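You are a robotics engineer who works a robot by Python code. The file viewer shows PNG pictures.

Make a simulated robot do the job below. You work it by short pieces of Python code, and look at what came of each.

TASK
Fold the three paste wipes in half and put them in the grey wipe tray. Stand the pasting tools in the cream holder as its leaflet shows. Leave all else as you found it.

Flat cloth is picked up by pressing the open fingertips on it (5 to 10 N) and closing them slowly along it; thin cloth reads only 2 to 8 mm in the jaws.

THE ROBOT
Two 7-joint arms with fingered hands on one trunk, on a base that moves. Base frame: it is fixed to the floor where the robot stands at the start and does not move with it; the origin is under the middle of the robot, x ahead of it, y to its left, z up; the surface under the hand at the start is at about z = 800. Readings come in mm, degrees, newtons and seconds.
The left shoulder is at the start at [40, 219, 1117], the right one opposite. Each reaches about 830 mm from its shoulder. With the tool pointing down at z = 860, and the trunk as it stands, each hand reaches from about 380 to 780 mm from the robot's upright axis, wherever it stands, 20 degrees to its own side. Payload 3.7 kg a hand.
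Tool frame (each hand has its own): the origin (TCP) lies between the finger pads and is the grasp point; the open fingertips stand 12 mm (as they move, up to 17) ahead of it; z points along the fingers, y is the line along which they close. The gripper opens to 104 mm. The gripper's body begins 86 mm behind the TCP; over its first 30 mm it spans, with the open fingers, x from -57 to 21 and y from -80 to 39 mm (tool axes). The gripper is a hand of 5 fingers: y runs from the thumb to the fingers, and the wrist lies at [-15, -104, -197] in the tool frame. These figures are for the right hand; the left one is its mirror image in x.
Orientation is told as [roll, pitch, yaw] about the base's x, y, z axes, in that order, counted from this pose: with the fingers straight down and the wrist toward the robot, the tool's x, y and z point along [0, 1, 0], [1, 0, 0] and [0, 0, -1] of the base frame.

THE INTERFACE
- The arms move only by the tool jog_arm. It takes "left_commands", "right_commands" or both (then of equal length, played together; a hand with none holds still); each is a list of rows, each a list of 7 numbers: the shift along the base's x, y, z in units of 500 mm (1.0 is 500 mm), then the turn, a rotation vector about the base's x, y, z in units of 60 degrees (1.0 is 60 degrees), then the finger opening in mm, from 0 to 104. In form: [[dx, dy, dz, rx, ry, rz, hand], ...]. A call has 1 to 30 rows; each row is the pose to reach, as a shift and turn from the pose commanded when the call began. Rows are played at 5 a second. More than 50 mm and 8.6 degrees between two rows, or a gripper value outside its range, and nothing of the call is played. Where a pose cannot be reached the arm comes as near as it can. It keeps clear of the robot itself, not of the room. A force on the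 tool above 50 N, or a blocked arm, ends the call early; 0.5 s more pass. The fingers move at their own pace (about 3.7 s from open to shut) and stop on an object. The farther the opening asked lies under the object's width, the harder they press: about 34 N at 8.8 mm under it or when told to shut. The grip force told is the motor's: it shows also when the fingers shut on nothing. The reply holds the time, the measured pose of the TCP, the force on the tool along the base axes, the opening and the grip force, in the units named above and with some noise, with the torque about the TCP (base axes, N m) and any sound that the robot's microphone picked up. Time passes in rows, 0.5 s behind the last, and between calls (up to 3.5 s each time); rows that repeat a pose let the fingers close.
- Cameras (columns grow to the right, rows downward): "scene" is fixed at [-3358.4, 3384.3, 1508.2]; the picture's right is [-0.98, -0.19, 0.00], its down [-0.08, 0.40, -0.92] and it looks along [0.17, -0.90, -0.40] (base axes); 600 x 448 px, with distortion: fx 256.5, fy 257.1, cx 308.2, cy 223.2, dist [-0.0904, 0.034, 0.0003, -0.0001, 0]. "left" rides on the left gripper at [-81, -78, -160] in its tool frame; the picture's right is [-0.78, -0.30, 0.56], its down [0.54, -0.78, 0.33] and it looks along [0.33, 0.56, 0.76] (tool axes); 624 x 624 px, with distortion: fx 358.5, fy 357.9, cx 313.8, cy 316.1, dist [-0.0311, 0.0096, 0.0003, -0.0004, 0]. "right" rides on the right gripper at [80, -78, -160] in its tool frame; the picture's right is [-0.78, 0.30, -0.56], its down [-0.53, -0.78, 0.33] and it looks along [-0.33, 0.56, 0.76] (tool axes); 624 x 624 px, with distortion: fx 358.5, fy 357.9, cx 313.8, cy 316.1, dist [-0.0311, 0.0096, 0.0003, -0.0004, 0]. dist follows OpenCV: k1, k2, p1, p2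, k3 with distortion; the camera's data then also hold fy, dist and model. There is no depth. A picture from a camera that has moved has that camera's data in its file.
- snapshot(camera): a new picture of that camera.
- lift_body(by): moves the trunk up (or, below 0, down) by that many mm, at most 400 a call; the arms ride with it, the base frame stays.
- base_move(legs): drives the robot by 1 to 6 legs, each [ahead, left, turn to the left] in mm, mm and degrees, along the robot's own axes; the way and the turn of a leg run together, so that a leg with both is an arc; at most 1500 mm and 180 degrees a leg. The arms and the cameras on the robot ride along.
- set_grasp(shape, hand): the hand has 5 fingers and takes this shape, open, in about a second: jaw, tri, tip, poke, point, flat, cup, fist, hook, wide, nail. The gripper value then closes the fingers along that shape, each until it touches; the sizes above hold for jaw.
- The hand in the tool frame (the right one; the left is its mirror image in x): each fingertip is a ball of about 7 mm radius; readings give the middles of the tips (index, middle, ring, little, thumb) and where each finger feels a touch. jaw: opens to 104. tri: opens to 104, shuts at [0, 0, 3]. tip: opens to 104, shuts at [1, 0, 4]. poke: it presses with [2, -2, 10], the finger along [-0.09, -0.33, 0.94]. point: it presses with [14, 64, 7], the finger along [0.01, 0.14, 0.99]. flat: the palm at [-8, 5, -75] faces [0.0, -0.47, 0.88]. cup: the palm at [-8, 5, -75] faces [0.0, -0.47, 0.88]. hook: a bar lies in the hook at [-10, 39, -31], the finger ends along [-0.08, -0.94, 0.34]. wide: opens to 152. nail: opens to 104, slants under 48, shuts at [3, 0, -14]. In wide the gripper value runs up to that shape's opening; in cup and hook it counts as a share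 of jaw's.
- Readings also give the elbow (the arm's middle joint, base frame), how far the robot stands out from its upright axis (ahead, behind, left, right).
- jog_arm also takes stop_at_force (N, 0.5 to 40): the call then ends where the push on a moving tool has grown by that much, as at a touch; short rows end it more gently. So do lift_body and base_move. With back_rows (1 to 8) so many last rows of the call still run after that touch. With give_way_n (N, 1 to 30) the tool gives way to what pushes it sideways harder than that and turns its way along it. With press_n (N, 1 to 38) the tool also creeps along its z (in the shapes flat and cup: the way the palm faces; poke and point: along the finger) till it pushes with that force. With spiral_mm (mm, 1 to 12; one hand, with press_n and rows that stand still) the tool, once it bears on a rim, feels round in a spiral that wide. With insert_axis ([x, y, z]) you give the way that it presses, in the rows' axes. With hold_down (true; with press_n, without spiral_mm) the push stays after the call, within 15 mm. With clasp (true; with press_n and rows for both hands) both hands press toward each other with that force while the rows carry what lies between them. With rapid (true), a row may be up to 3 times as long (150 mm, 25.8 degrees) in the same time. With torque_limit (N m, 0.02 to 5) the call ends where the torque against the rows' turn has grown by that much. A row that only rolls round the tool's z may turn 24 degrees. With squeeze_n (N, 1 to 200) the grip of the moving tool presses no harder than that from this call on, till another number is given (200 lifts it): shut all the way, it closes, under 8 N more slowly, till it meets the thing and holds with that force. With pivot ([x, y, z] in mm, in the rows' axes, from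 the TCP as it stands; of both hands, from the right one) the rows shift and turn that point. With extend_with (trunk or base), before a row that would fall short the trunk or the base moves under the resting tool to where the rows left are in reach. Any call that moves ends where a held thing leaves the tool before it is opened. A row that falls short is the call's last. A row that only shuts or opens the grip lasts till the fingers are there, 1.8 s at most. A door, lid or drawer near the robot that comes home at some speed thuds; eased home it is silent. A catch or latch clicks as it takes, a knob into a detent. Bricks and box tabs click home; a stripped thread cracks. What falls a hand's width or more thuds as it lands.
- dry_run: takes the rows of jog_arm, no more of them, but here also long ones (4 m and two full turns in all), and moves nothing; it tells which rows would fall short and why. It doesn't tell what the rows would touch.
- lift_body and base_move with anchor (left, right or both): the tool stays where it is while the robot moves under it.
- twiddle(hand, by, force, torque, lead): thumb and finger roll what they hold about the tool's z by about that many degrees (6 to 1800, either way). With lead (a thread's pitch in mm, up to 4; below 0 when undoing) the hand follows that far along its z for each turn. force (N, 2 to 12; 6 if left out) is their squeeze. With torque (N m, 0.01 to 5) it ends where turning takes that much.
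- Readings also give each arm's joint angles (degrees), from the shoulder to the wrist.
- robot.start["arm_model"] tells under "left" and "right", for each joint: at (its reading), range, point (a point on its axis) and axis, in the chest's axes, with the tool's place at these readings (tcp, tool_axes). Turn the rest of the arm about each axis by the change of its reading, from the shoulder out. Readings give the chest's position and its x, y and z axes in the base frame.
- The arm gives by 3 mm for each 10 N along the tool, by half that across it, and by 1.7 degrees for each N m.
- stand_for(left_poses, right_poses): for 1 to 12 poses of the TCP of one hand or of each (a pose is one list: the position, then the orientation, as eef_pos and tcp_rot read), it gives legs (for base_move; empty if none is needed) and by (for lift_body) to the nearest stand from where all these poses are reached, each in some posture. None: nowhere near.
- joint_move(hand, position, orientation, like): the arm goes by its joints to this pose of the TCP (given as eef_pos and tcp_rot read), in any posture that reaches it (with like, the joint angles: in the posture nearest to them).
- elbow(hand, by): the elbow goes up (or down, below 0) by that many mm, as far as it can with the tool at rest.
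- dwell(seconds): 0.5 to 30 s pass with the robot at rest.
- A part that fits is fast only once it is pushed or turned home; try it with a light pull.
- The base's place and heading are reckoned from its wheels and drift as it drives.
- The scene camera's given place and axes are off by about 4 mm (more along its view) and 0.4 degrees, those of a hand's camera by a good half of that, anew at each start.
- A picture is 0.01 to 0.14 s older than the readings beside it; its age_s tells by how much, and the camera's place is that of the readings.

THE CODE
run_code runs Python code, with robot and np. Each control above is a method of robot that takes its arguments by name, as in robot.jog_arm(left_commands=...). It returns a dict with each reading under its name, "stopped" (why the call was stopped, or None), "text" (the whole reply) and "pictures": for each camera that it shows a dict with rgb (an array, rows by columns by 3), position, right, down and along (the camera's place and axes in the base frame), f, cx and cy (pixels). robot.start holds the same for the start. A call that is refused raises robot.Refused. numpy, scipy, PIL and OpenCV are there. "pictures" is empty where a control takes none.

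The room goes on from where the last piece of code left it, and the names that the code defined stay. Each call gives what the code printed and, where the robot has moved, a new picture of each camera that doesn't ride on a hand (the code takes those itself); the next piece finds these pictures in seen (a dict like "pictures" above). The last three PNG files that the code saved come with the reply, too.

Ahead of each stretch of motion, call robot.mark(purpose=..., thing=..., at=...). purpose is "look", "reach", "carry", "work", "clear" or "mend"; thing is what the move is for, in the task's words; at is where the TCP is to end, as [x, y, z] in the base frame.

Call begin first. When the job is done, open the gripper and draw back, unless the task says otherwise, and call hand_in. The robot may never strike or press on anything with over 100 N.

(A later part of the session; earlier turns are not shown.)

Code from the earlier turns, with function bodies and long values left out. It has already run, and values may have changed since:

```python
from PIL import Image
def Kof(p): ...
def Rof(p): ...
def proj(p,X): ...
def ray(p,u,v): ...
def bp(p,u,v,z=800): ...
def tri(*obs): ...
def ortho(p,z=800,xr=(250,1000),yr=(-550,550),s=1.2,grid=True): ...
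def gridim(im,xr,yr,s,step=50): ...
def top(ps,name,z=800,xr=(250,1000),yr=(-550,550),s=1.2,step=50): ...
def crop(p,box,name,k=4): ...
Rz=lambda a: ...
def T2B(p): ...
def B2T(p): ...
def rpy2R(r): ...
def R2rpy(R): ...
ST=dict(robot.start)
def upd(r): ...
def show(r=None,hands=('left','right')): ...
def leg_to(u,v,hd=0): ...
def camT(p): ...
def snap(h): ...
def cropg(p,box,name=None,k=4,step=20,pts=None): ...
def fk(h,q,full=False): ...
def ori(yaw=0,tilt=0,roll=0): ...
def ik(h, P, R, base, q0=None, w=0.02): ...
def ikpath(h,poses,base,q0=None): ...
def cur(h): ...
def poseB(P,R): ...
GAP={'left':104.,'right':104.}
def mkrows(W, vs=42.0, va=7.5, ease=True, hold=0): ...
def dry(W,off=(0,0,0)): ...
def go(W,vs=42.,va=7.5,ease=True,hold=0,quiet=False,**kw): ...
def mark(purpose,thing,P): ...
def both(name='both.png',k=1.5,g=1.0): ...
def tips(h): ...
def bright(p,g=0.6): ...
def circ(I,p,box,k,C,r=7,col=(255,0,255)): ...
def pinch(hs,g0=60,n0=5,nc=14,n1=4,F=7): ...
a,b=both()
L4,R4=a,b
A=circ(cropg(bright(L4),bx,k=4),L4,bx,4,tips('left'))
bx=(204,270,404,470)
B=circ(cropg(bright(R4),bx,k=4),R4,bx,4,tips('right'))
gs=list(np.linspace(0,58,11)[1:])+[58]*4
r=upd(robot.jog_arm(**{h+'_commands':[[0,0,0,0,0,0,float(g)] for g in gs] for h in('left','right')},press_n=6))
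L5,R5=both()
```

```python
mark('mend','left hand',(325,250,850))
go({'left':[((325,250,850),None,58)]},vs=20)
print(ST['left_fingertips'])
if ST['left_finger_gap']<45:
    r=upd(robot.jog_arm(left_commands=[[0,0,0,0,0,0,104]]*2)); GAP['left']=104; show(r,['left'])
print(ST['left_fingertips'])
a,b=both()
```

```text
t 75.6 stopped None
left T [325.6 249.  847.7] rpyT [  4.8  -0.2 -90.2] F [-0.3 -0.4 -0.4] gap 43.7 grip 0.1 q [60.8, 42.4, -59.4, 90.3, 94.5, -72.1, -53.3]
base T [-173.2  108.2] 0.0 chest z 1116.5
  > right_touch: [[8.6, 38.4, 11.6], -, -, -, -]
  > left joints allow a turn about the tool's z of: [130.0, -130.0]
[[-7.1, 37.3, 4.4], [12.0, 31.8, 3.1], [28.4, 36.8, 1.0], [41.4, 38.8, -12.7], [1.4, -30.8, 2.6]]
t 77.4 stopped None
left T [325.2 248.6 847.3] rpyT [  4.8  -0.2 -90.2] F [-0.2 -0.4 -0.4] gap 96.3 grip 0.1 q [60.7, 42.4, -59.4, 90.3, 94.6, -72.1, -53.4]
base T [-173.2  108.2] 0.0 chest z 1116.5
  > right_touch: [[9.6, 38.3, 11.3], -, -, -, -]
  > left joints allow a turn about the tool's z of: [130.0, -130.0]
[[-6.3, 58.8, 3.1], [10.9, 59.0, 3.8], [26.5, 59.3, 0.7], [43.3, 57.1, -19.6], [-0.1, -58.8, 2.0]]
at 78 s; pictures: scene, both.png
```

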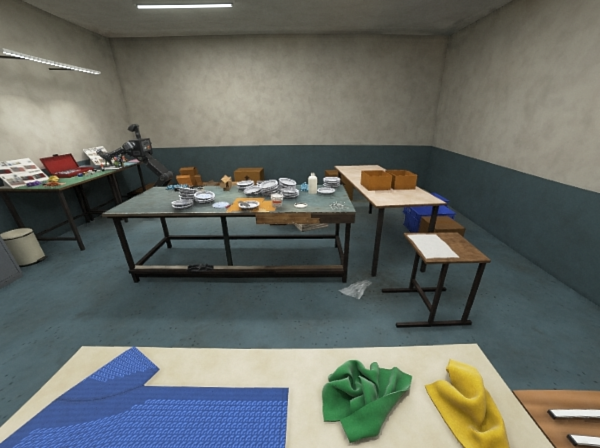

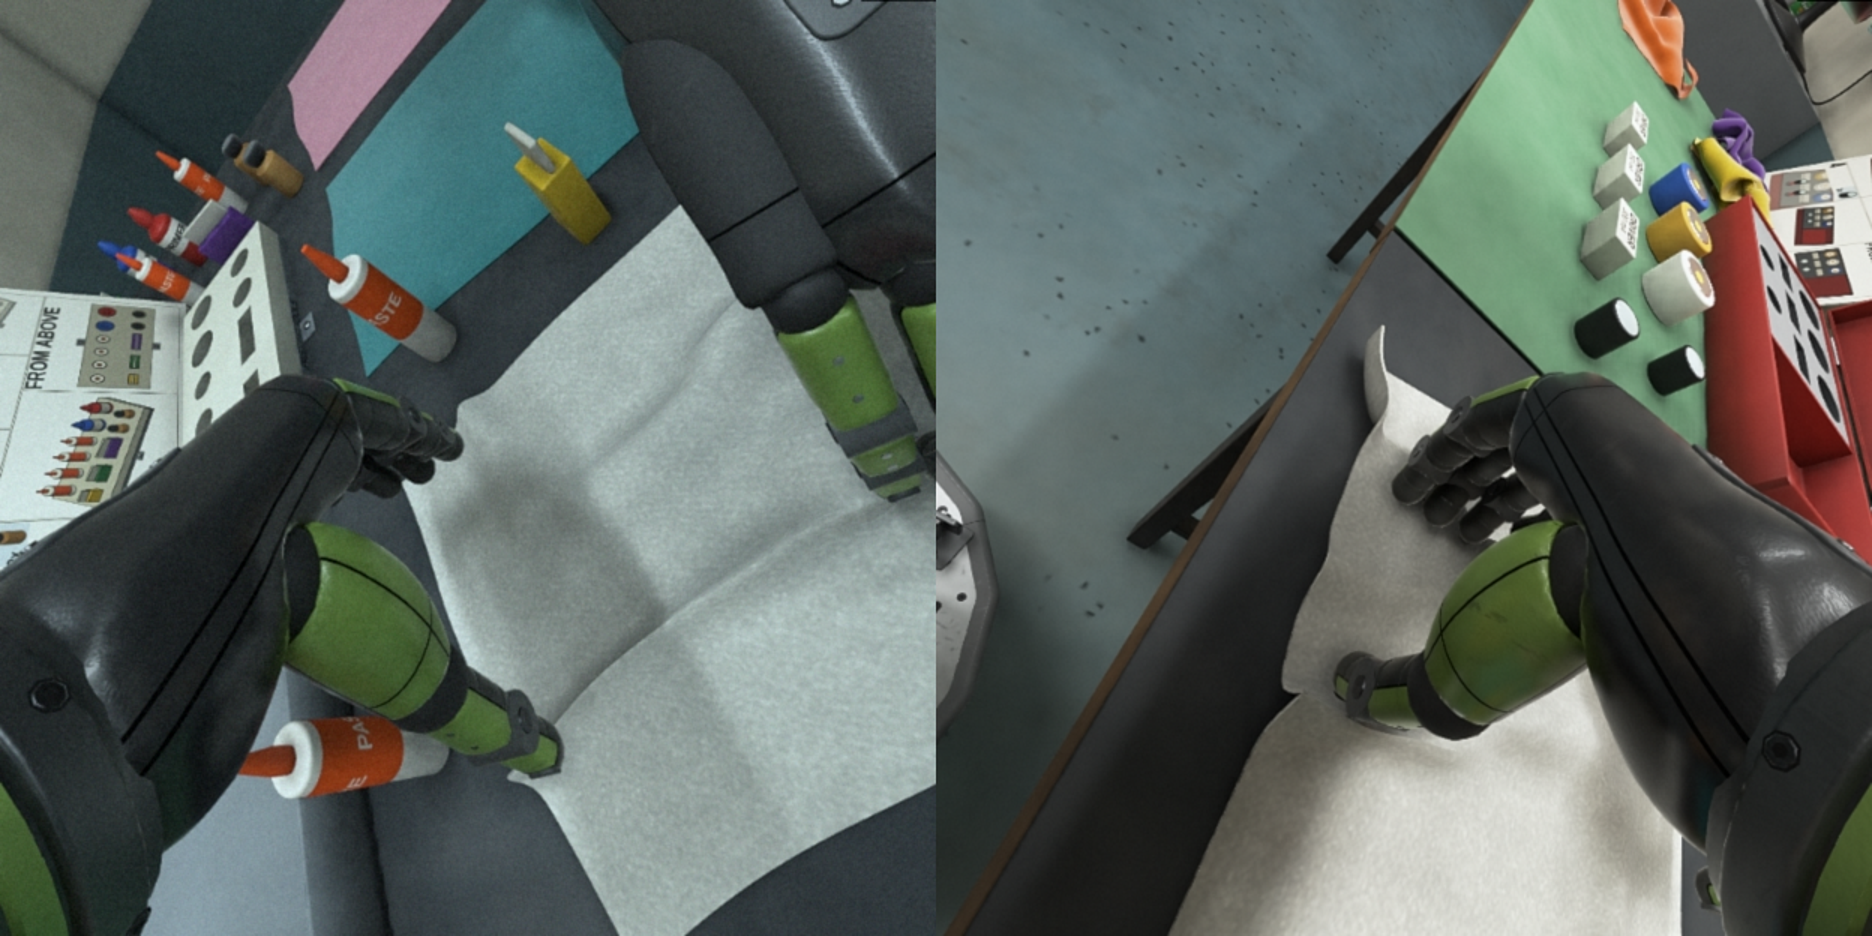

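```python
L6,R6=a,b
top(L6,'a.png',xr=(100,500),yr=(50,450),s=2.5,step=25)
print(ST.get('right_touch'),ST['right_ft_force'],ST['right_torque'],ST['left_torque'])
```

```text
[[9.6, 38.3, 11.3], None, None, None, None] [-1.1, -1.5, 5.4] [-0.01, 0.03, 0.03] [0.02, -0.02, 0.01]
at 78 s; pictures: a.png
```

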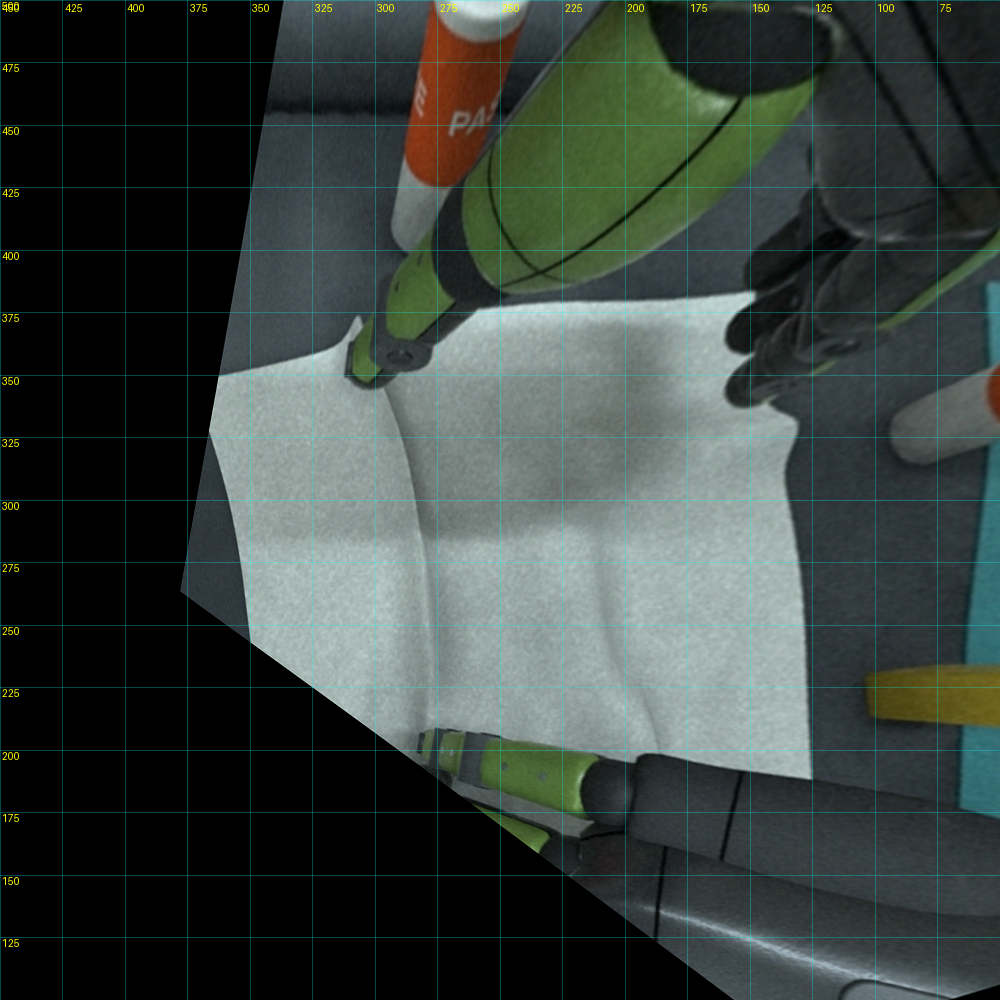

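```python
mark('mend','white paste wipe',(328,262,810))
go({'left':[((327,260,832),ori(-90,2,-1),50),((328,262,816),ori(-90,1,-1.3),46)],'right':[((167,248,813),ori(90,3,1),58),((167,247.5,812.8),ori(90,1,1.3),58)]},vs=8,hold=3)
r=upd(robot.jog_arm(left_commands=[[0,0,0,0,0,0,46]]*7,right_commands=[[0,0,0,0,0,0,58]]*7,press_n=6)); show(r)
for h in('left','right'): print(h,'torque T',np.round(B2T(ST[h+'_torque'])*1000),tips(h),r.get(h+'_touch'))
a,b=both()
```

```text
t 80.2 stopped None
left T [327.5 261.4 817.4] rpyT [  1.9  -0.9 -90.2] F [ 0.1 -1.1  2. ] gap 46.4 grip 0.1 q [58.2, 41.7, -59.3, 84.7, 96.5, -72.5, -58.5]
right T [168.  248.  812.3] rpyT [-1.2 -0.5 90.2] F [ 0.1 -1.3  4.8] gap 56.2 grip 0.1 q [53.9, 8.0, -72.1, 102.4, 59.5, -69.6, -7.4]
base T [-173.2  108.2] 0.0 chest z 1116.5
  > left joints allow a turn about the tool's z of: [130.0, -200.0]
  > right joints allow a turn about the tool's z of: [90.0, -110.0]
t 82.2 stopped None
left T [327.5 261.6 811. ] rpyT [  1.9  -0.7 -90.1] F [-1.7  0.3  5.8] gap 47.2 grip 0.1 q [57.7, 41.3, -59.5, 84.2, 96.0, -72.0, -58.9]
right T [168.  248.5 812.7] rpyT [-1.2 -0.4 90.2] F [0.  0.2 4.4] gap 56.9 grip 0.0 q [53.9, 8.0, -72.1, 102.3, 59.6, -69.6, -7.5]
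base T [-173.3  108.3] 0.0 chest z 1116.6
  > left joints allow a turn about the tool's z of: [130.0, -200.0]
  > right joints allow a turn about the tool's z of: [90.0, -110.0]
left torque T [275.  -0.  60.] [[322.1 231.5 807.5]
 [338.1 231.6 807.7]
 [354.5 231.3 812.4]
 [370.5 228.9 824.9]
 [327.1 293.9 807.1]] None
right torque T [ -9. -49. -40.] [[162.4 284.7 808.9]
 [178.9 285.1 809.5]
 [194.9 284.2 812.3]
 [210.1 288.  826. ]
 [167.2 212.1 808.9]] None
at 82 s; pictures: scene, both.png
```

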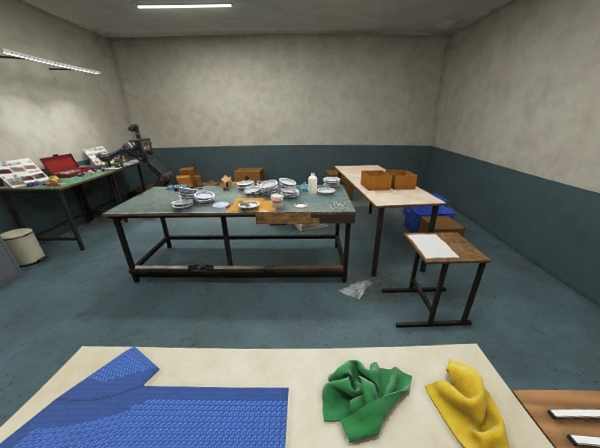

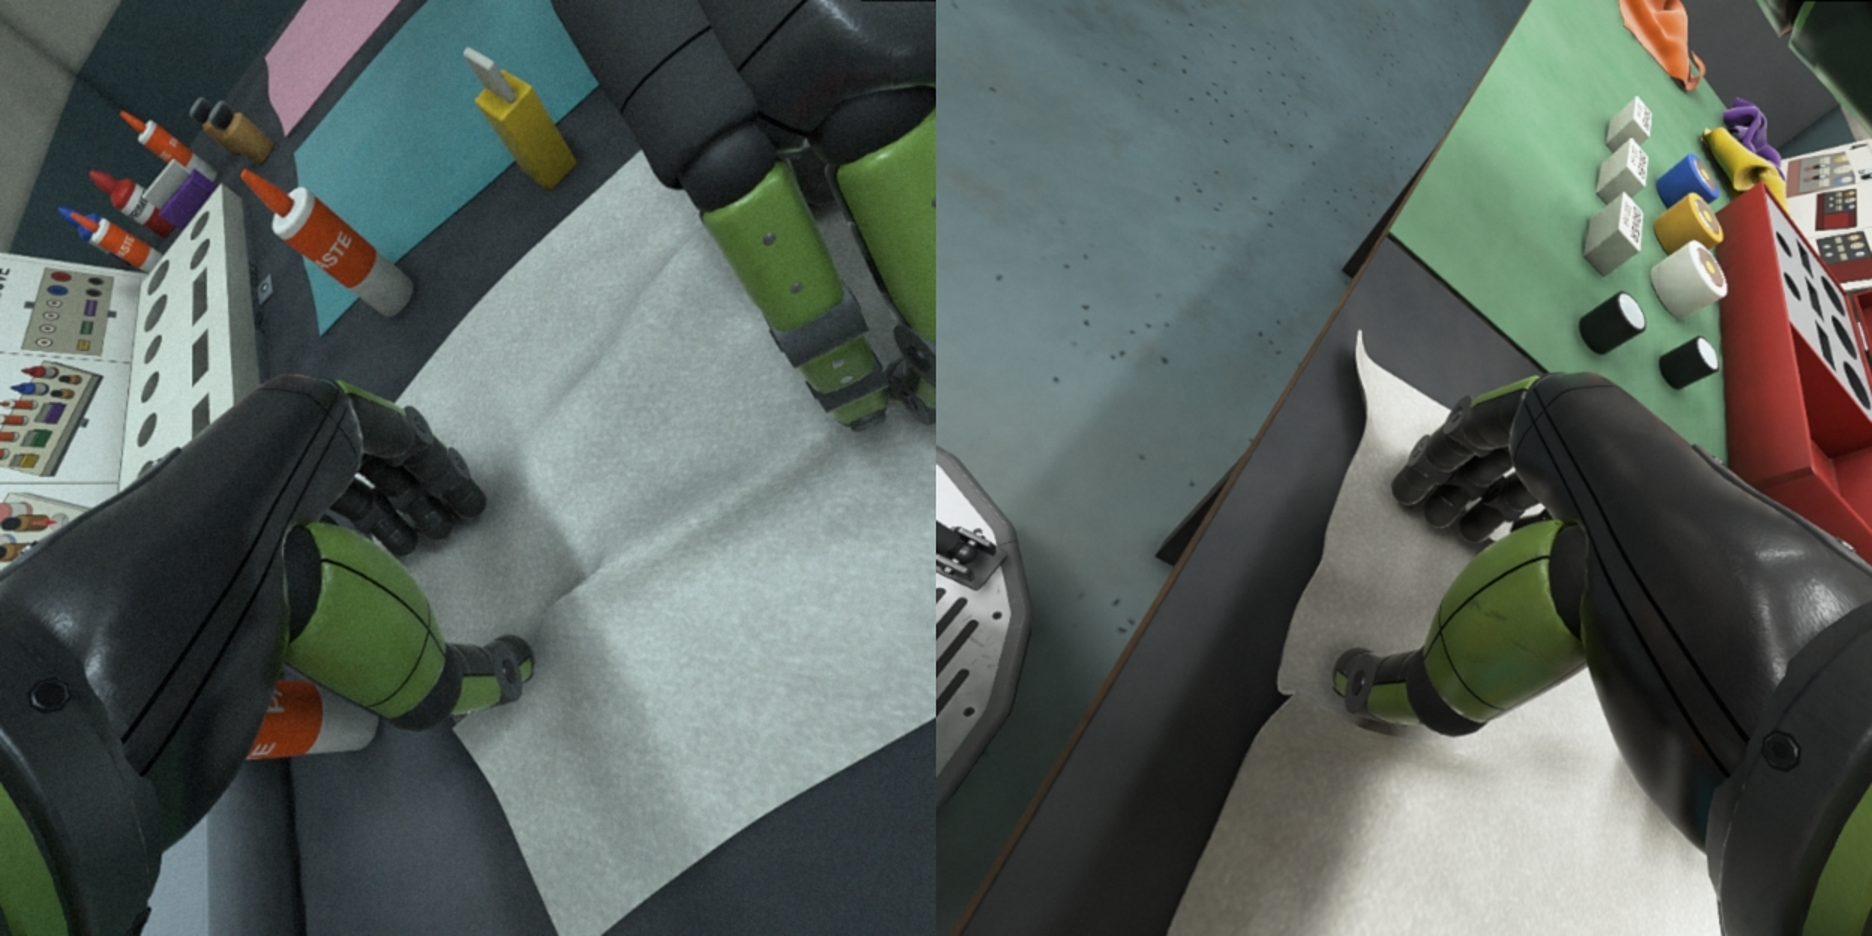

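```python
L7,R7=a,b
top(L7,'a.png',xr=(200,450),yr=(75,425),s=2.5,step=25)
mark('work','white paste wipe',(328,262,811))
rl=list(map(float,T2B([0.5,0,0])/60))
n=13
gl=[46]*2+list(np.linspace(46,1,n+1)[1:])+[1]*3
gr=[58]*2+list(np.linspace(58,1,n+1)[1:])+[1]*3
r=upd(robot.jog_arm(left_commands=[[0,0,0]+rl+[float(g)] for g in gl],right_commands=[[0,0,0,0,0,0,float(g)] for g in gr],press_n=5.5,squeeze_n=12)); GAP['left']=GAP['right']=1
show(r); print(ST['left_fingertips'],ST['right_fingertips'])
L8,R8=both()
top(L8,'b.png',xr=(200,450),yr=(75,425),s=2.5,step=25); top(R8,'c.png',xr=(50,300),yr=(75,425),s=2.5,step=25)
A=[np.array(Image.open(f)) for f in('a.png','b.png','c.png')]
Image.fromarray(np.vstack([np.hstack(A[:2]),np.hstack([A[2],A[2]*0])])).save('a.png'); Image.open('both.png').save('both.png')
import os; os.remove('b.png'); os.remove('c.png')
```

```text
t 89.4 stopped None
left T [328.2 260.7 810.8] rpyT [  2.   -0.9 -90. ] F [ 1.1 -1.8  4.4] gap 0.0 grip 12.1 q [57.5, 41.3, -59.3, 84.2, 96.0, -71.9, -58.9]
right T [167.8 249.  812.1] rpyT [-1.  -0.8 90.3] F [-0.8  1.7  5.4] gap 9.4 grip 12.0 q [53.7, 8.1, -72.0, 102.4, 59.7, -69.3, -7.7]
base T [-173.2  108.3] 0.0 chest z 1116.6
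  > left joints allow a turn about the tool's z of: [130.0, -200.0]
  > right joints allow a turn about the tool's z of: [90.0, -110.0]
[[-6.9, 11.3, 4.0], [10.1, 1.1, 3.1], [27.3, 1.9, 0.5], [42.8, 3.8, -11.9], [-0.9, 3.1, 1.4]] [[6.0, 14.0, 3.1], [-10.4, 9.8, 3.2], [-26.8, 7.8, 1.4], [-42.8, 9.6, -12.5], [2.0, -1.6, 0.2]]
at 89 s; pictures: scene, a.png, both.png
```

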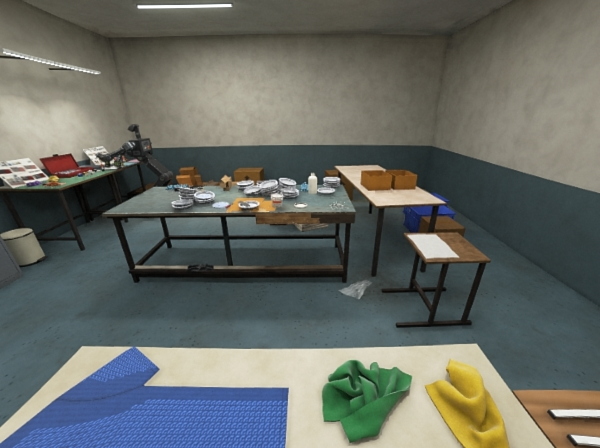

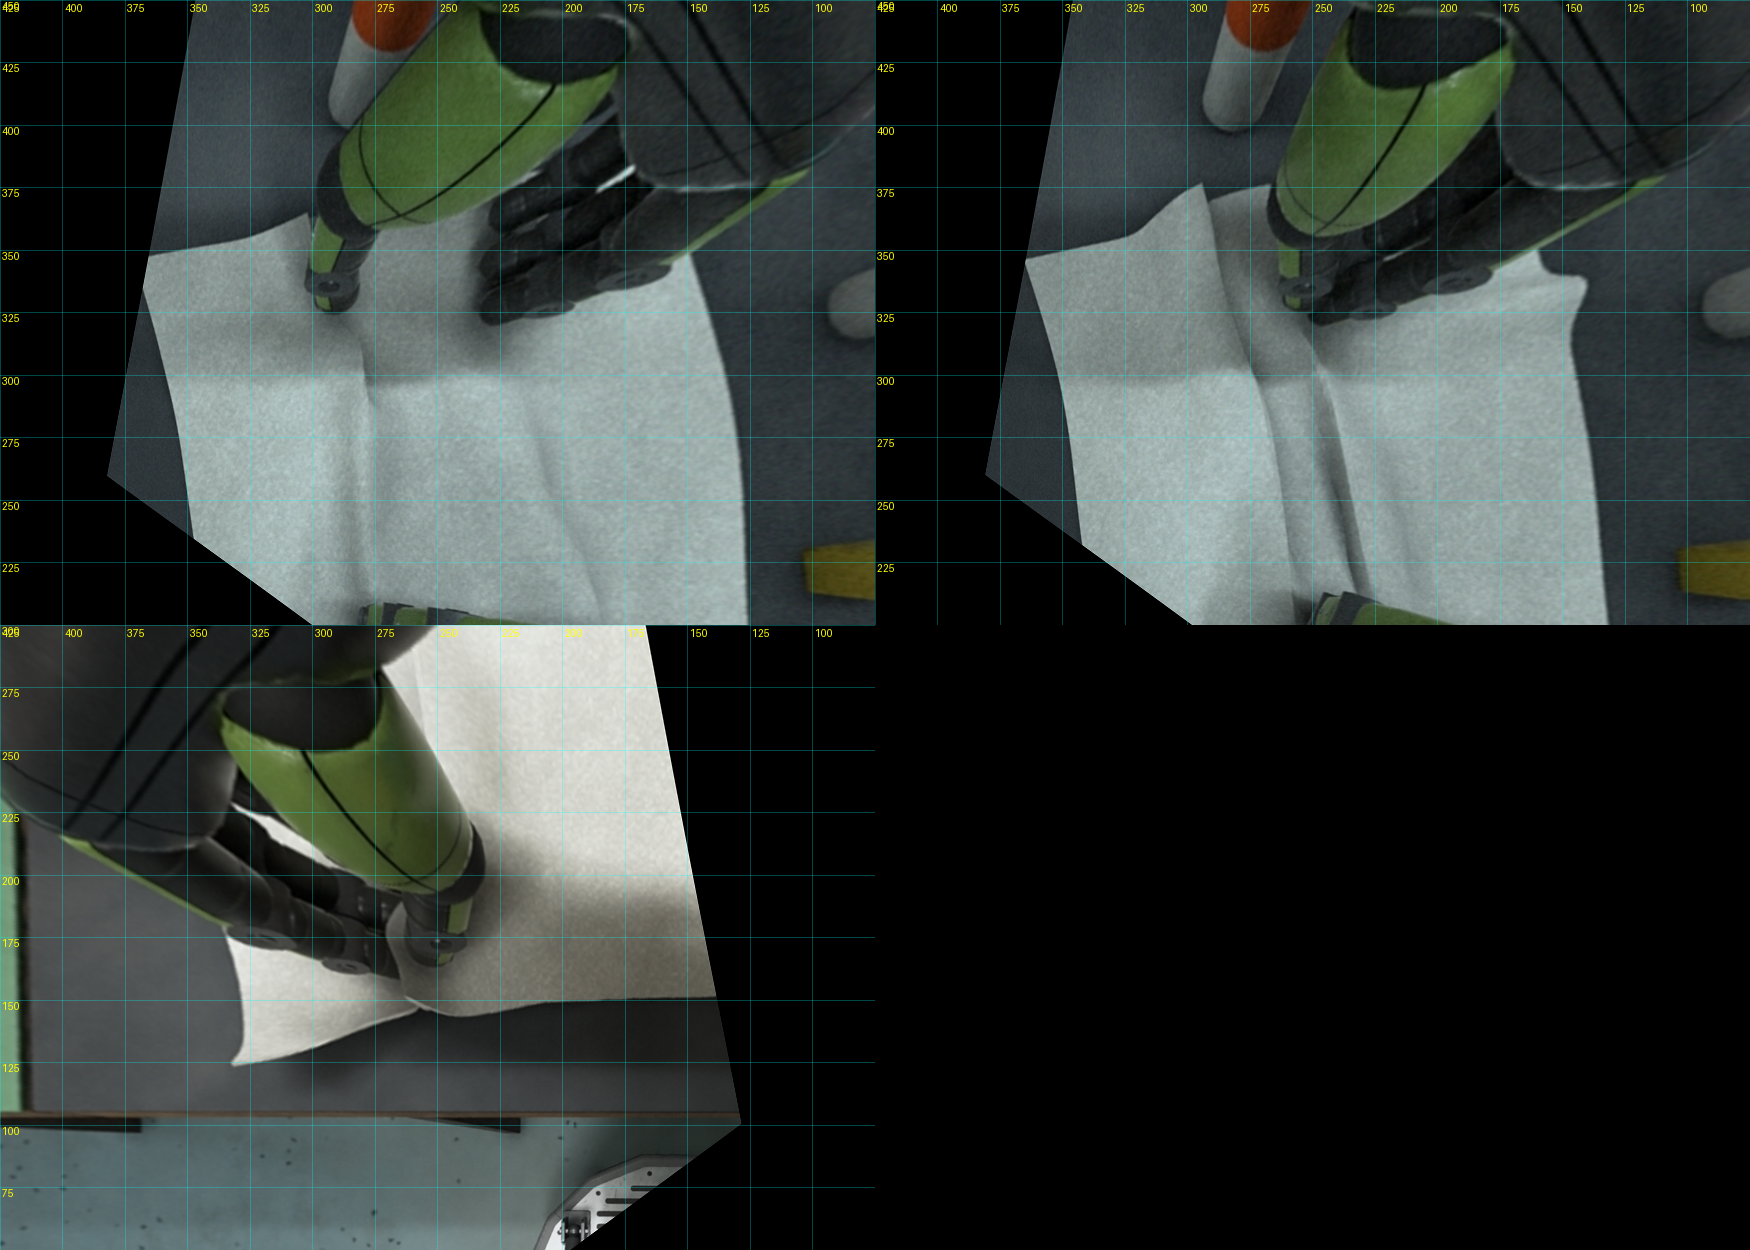

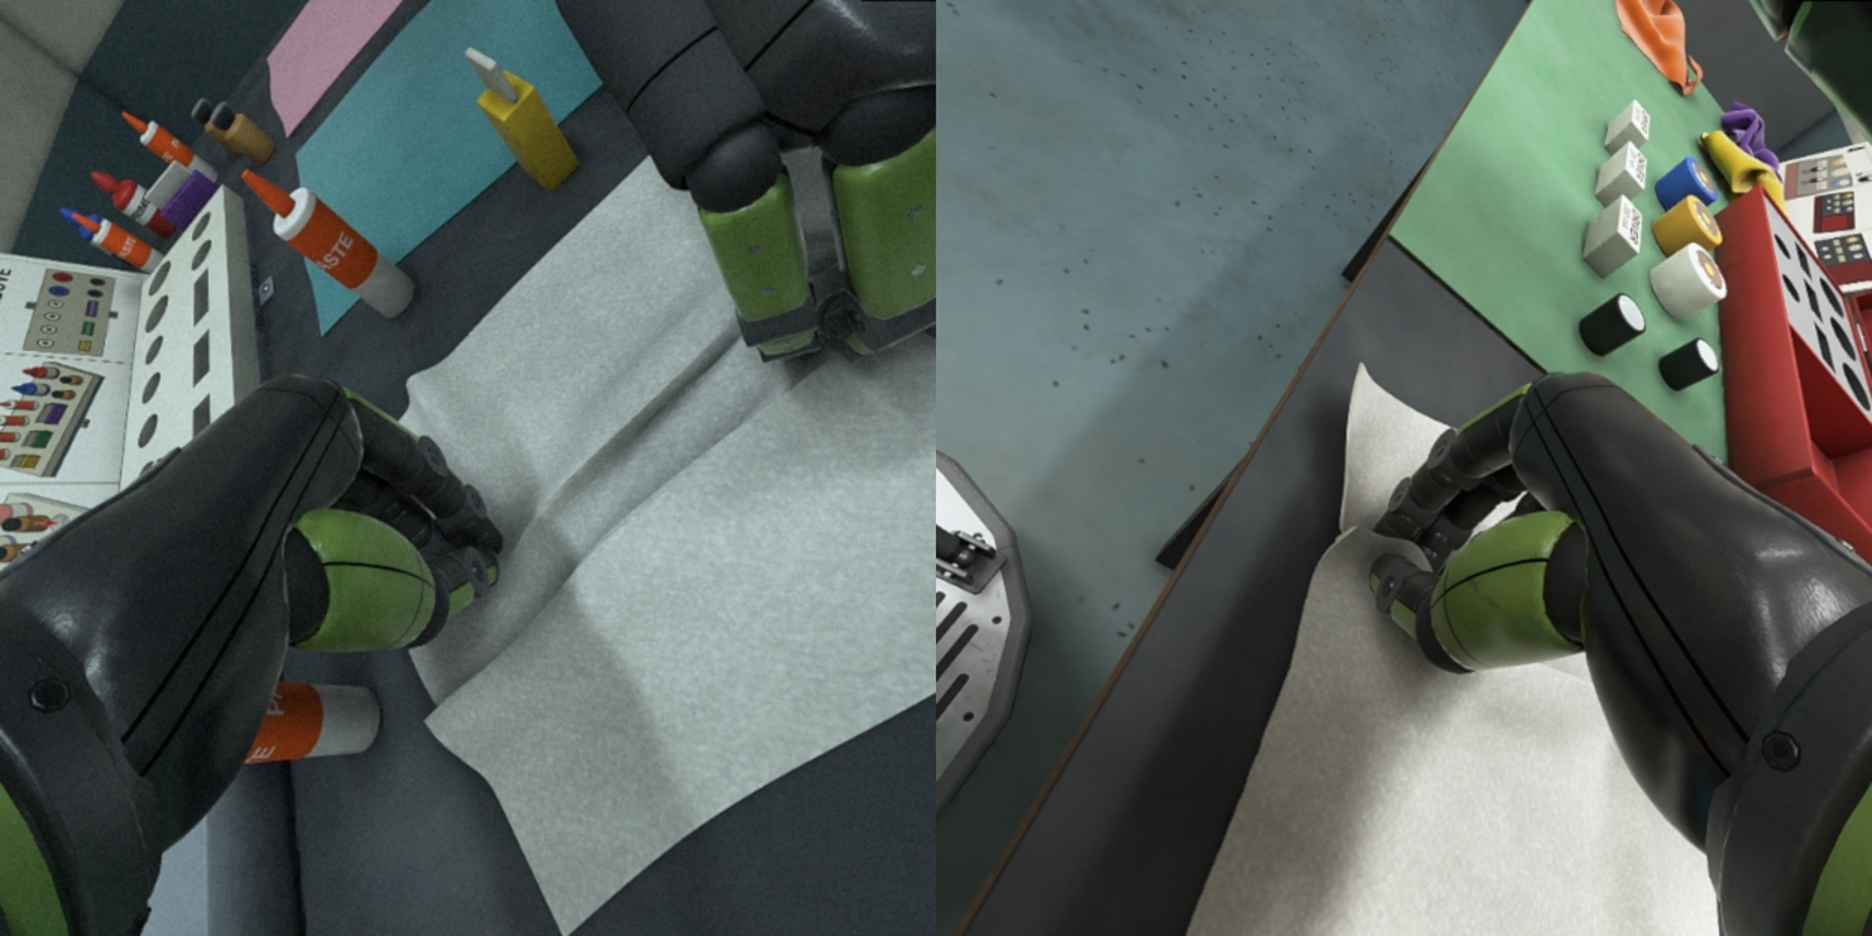

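```python
mark('mend','white paste wipe',(326,262,811))
go({'left':[((328,261,832),None,1)]},vs=12,quiet=True)
r=upd(robot.jog_arm(left_commands=[[0,0,0,0,0,0,66]]*2)); GAP['left']=66
print(ST['left_finger_gap'],ST['left_fingertips'])
L9=snap('left'); top(L9,'a.png',xr=(200,450),yr=(75,425),s=3,step=25)
```

```text
66.7 [[-6.0, 40.0, 4.2], [11.2, 39.7, 4.0], [28.1, 40.9, -0.7], [42.2, 42.1, -12.3], [-0.5, -41.3, 3.2]]
at 92 s; pictures: scene, a.png
```

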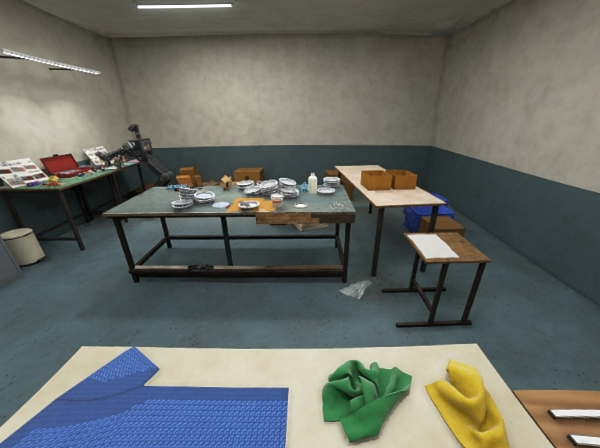

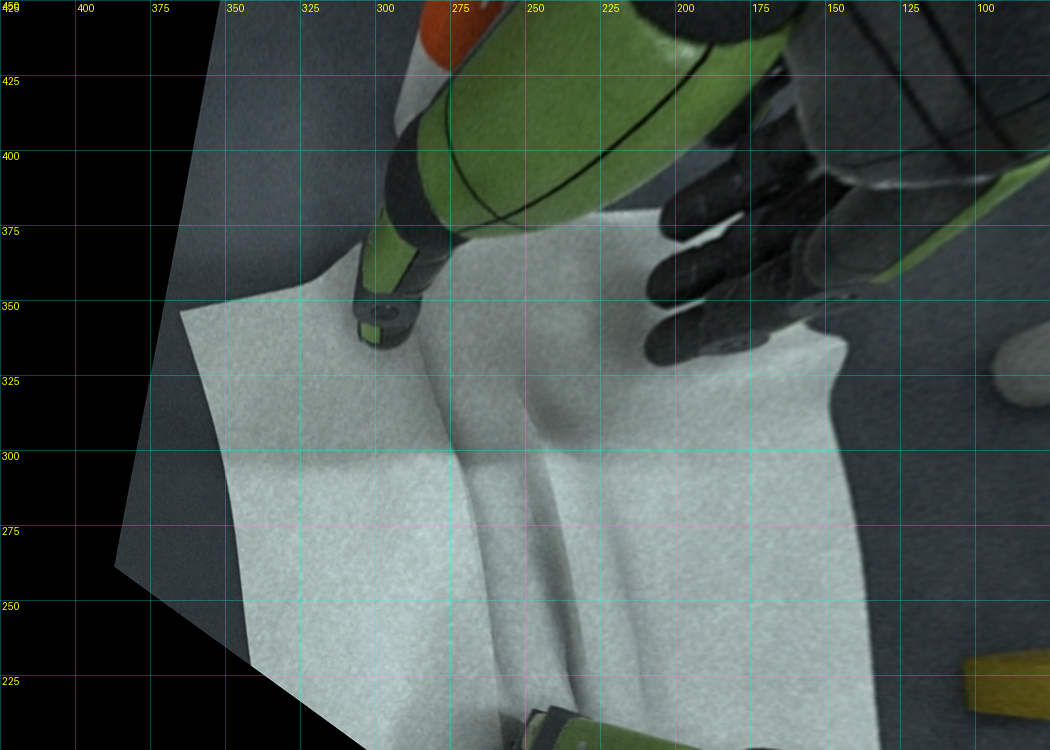

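```python
mark('mend','white paste wipe',(324,262,810))
go({'left':[((324,262,815),ori(-90,1,-1.2),66)]},vs=10,quiet=True)
gl=[66]*5+list(np.linspace(66,1,16)[1:])+[1]*2
r=upd(robot.jog_arm(left_commands=[[0,0,0,0,0,0,float(g)] for g in gl],press_n=7,squeeze_n=12)); GAP['left']=1
show(r); print(ST['left_fingertips'],ST['right_fingertips'])
L10,R10=both()
top(L10,'a.png',xr=(200,450),yr=(75,425),s=3,step=25)
```

```text
t 98.7 stopped None
left T [325.2 258.8 809.9] rpyT [  2.   -1.3 -90. ] F [ 0.2 -3.9  7.5] gap 16.4 grip 11.7 q [56.7, 41.3, -58.6, 84.8, 95.8, -71.8, -58.8]
right T [167.7 248.9 812.1] rpyT [-1.1 -0.8 90.3] F [-0.4  2.5  5.1] gap 9.4 grip 12.0 q [53.7, 8.1, -72.0, 102.3, 59.7, -69.2, -7.7]
base T [-173.2  108.3] 0.0 chest z 1116.5
  > left joints allow a turn about the tool's z of: [130.0, -120.0]
[[-6.3, 17.5, 2.9], [10.7, 14.5, 3.2], [27.0, 13.3, 0.1], [43.2, 13.4, -11.9], [-2.0, -2.1, -1.5]] [[6.0, 14.0, 3.1], [-10.4, 9.8, 3.2], [-26.8, 7.8, 1.4], [-42.8, 9.6, -12.5], [2.0, -1.6, 0.2]]
at 99 s; pictures: scene, both.png, a.png
```

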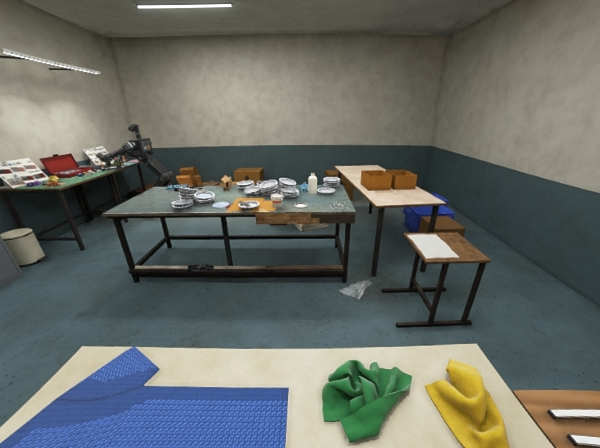

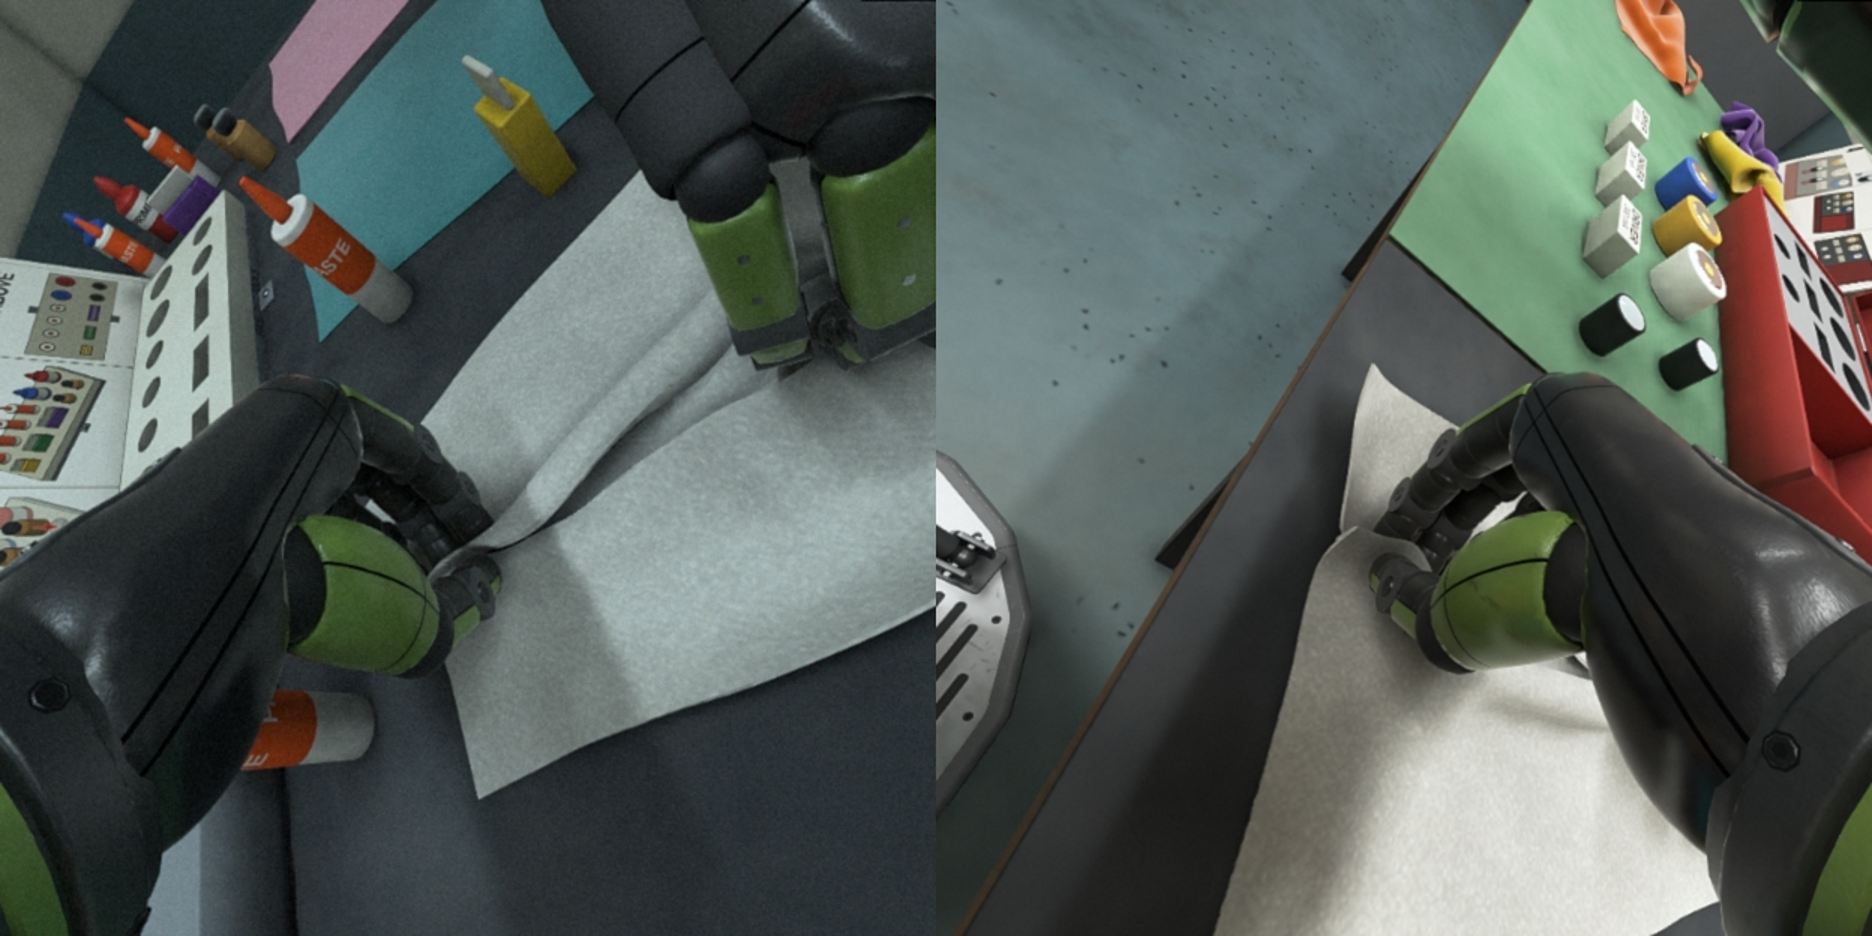

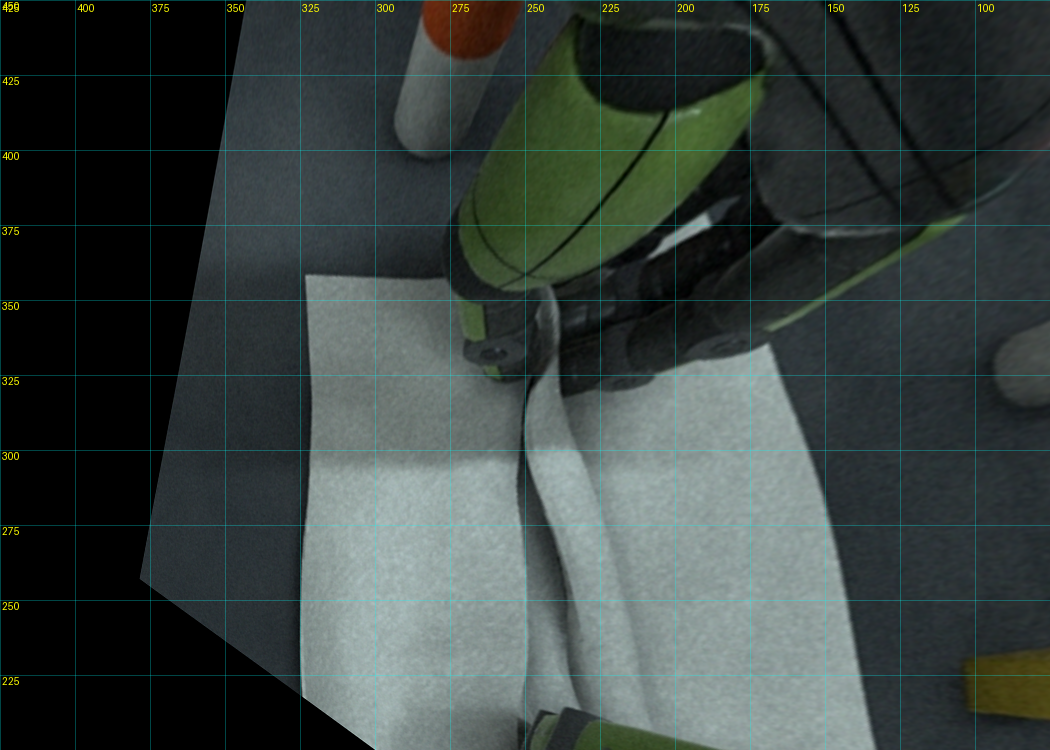

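```python
mark('work','white paste wipe',(325,258,1055))
go({'left':[((325,259,835),None,1),((326,259,930),ori(-90,4),1),((327,259,1055),ori(-90,10),1)],'right':[((168,249,837),None,1),((168,252,932),ori(90,2),1),((168,254,1057),ori(90,5),1)]},vs=25)
L11,R11=both(g=0.8)
```

```text
t 101.9 stopped None
left T [ 325.9  261.6 1050.6] rpyT [  8.9   0.1 -89.9] F [ 0.1 -0.5 -0.5] gap 8.2 grip 11.4 q [81.4, 41.2, -50.8, 90.2, 102.1, -90.4, -42.4]
right T [ 167.7  252.3 1052.9] rpyT [-4.  -0.4 90.1] F [ 0.6 -0.2  0.1] gap 9.0 grip 11.8 q [80.4, -1.2, -54.0, 102.1, 78.3, -90.3, 4.6]
base T [-173.2  108.3] 0.0 chest z 1115.8
  > left joints allow a turn about the tool's z of: [120.0, -100.0]
  > right joints allow a turn about the tool's z of: [130.0, -100.0]
at 102 s; pictures: scene, both.png
```

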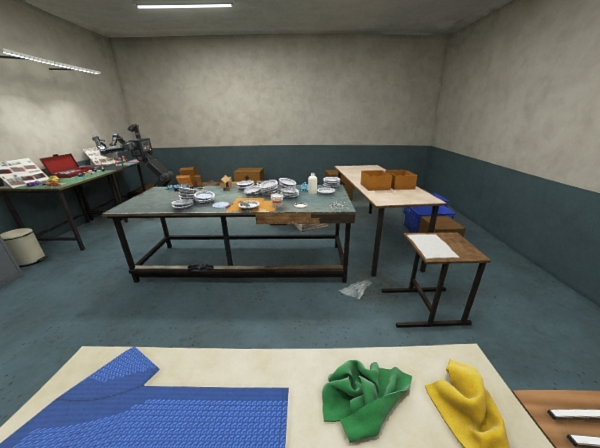

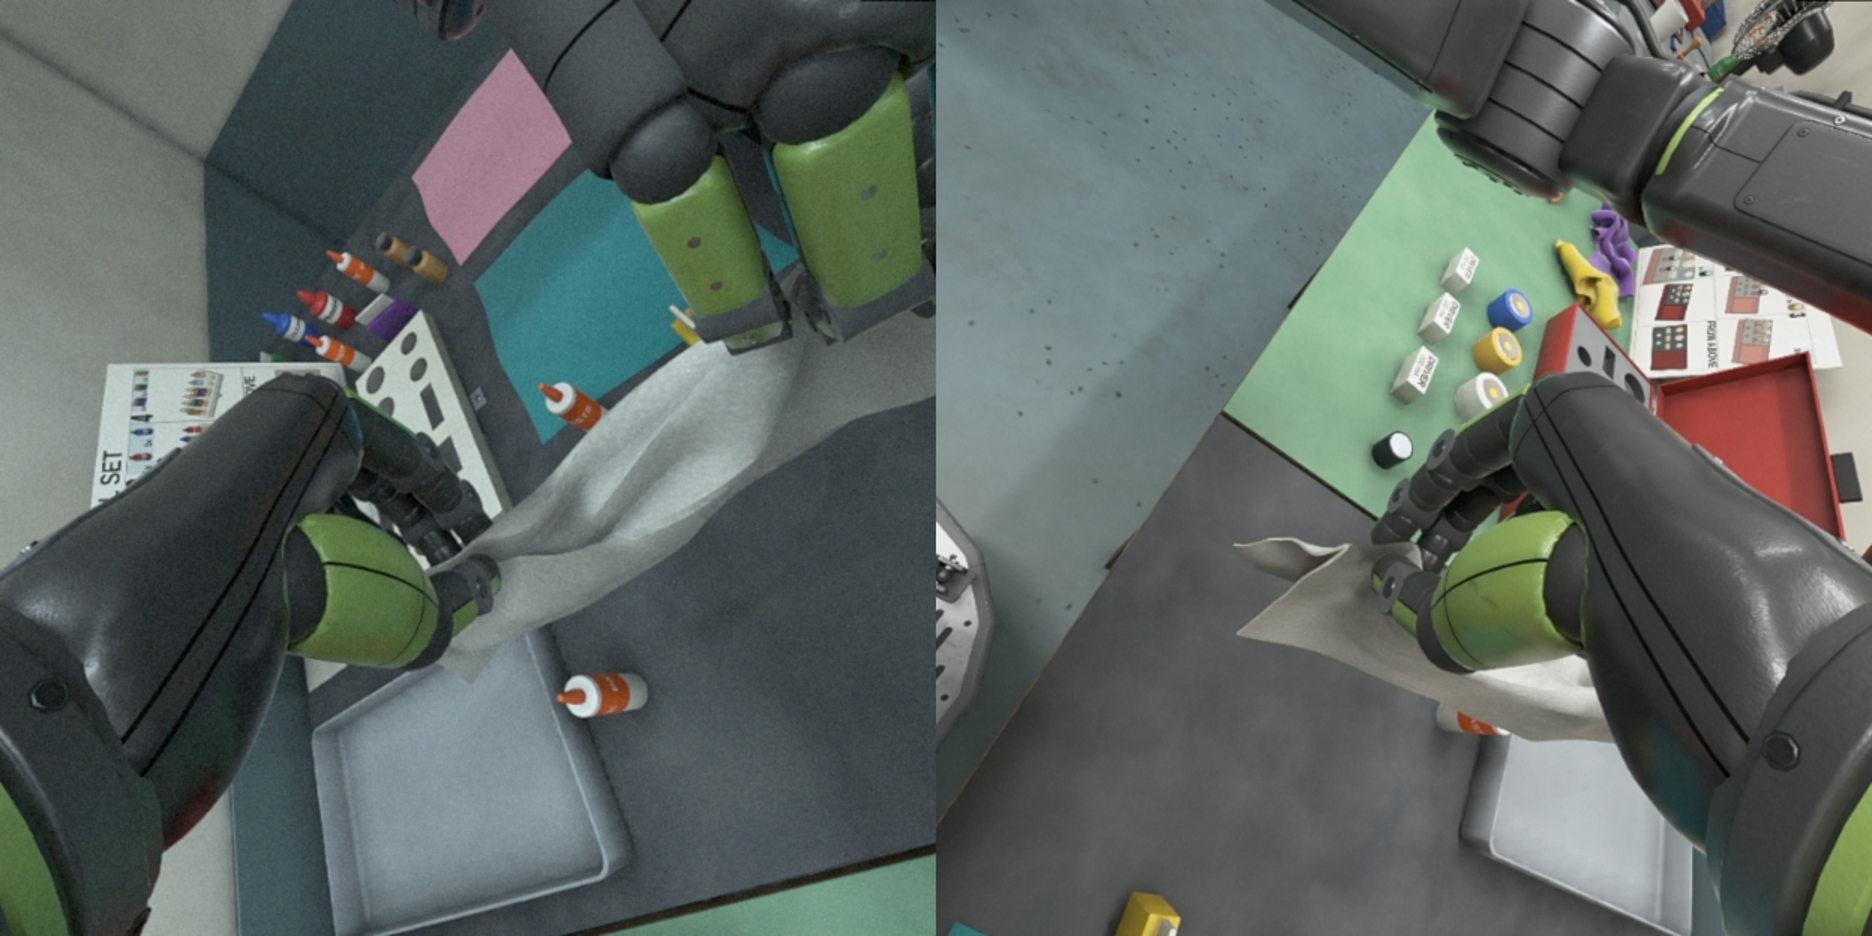

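```python
print('tray rim L11',[bp(L11,u/1.5,v/1.5,835).round()[:2] for u,v in [(607,878),(312,731)]])
mark('carry','white paste wipe',(530,260,1053))
r=upd(robot.base_move(legs=[leg_to(30,108)])); show(r)
L12,R12=both(g=0.8)
top(L12,'a.png',z=835,xr=(350,850),yr=(50,550),s=2,step=25);top(R12,'b.png',z=835,xr=(350,850),yr=(50,550),s=2,step=25)
Image.fromarray(np.hstack([np.array(Image.open(f)) for f in('a.png','b.png')])).save('a.png'); os.remove('b.png')
```

```text
tray rim L11 [array([466., 380.]), array([765., 184.])]
t 104.8 stopped None
left T [ 527.4  261.2 1050. ] rpyT [  8.8   0.2 -90. ] F [ 0.1 -0.4  0.1] gap 8.2 grip 11.2 q [81.4, 41.1, -50.9, 90.1, 102.1, -90.4, -42.4]
right T [ 369.7  251.8 1052.2] rpyT [-4.1 -0.4 90.1] F [-0.1  0.3 -0.2] gap 9.0 grip 11.4 q [80.4, -1.3, -54.1, 101.9, 78.2, -90.3, 4.4]
base T [ 28.5 105.7] -0.1 chest z 1115.8
at 105 s; pictures: scene, both.png, a.png
```

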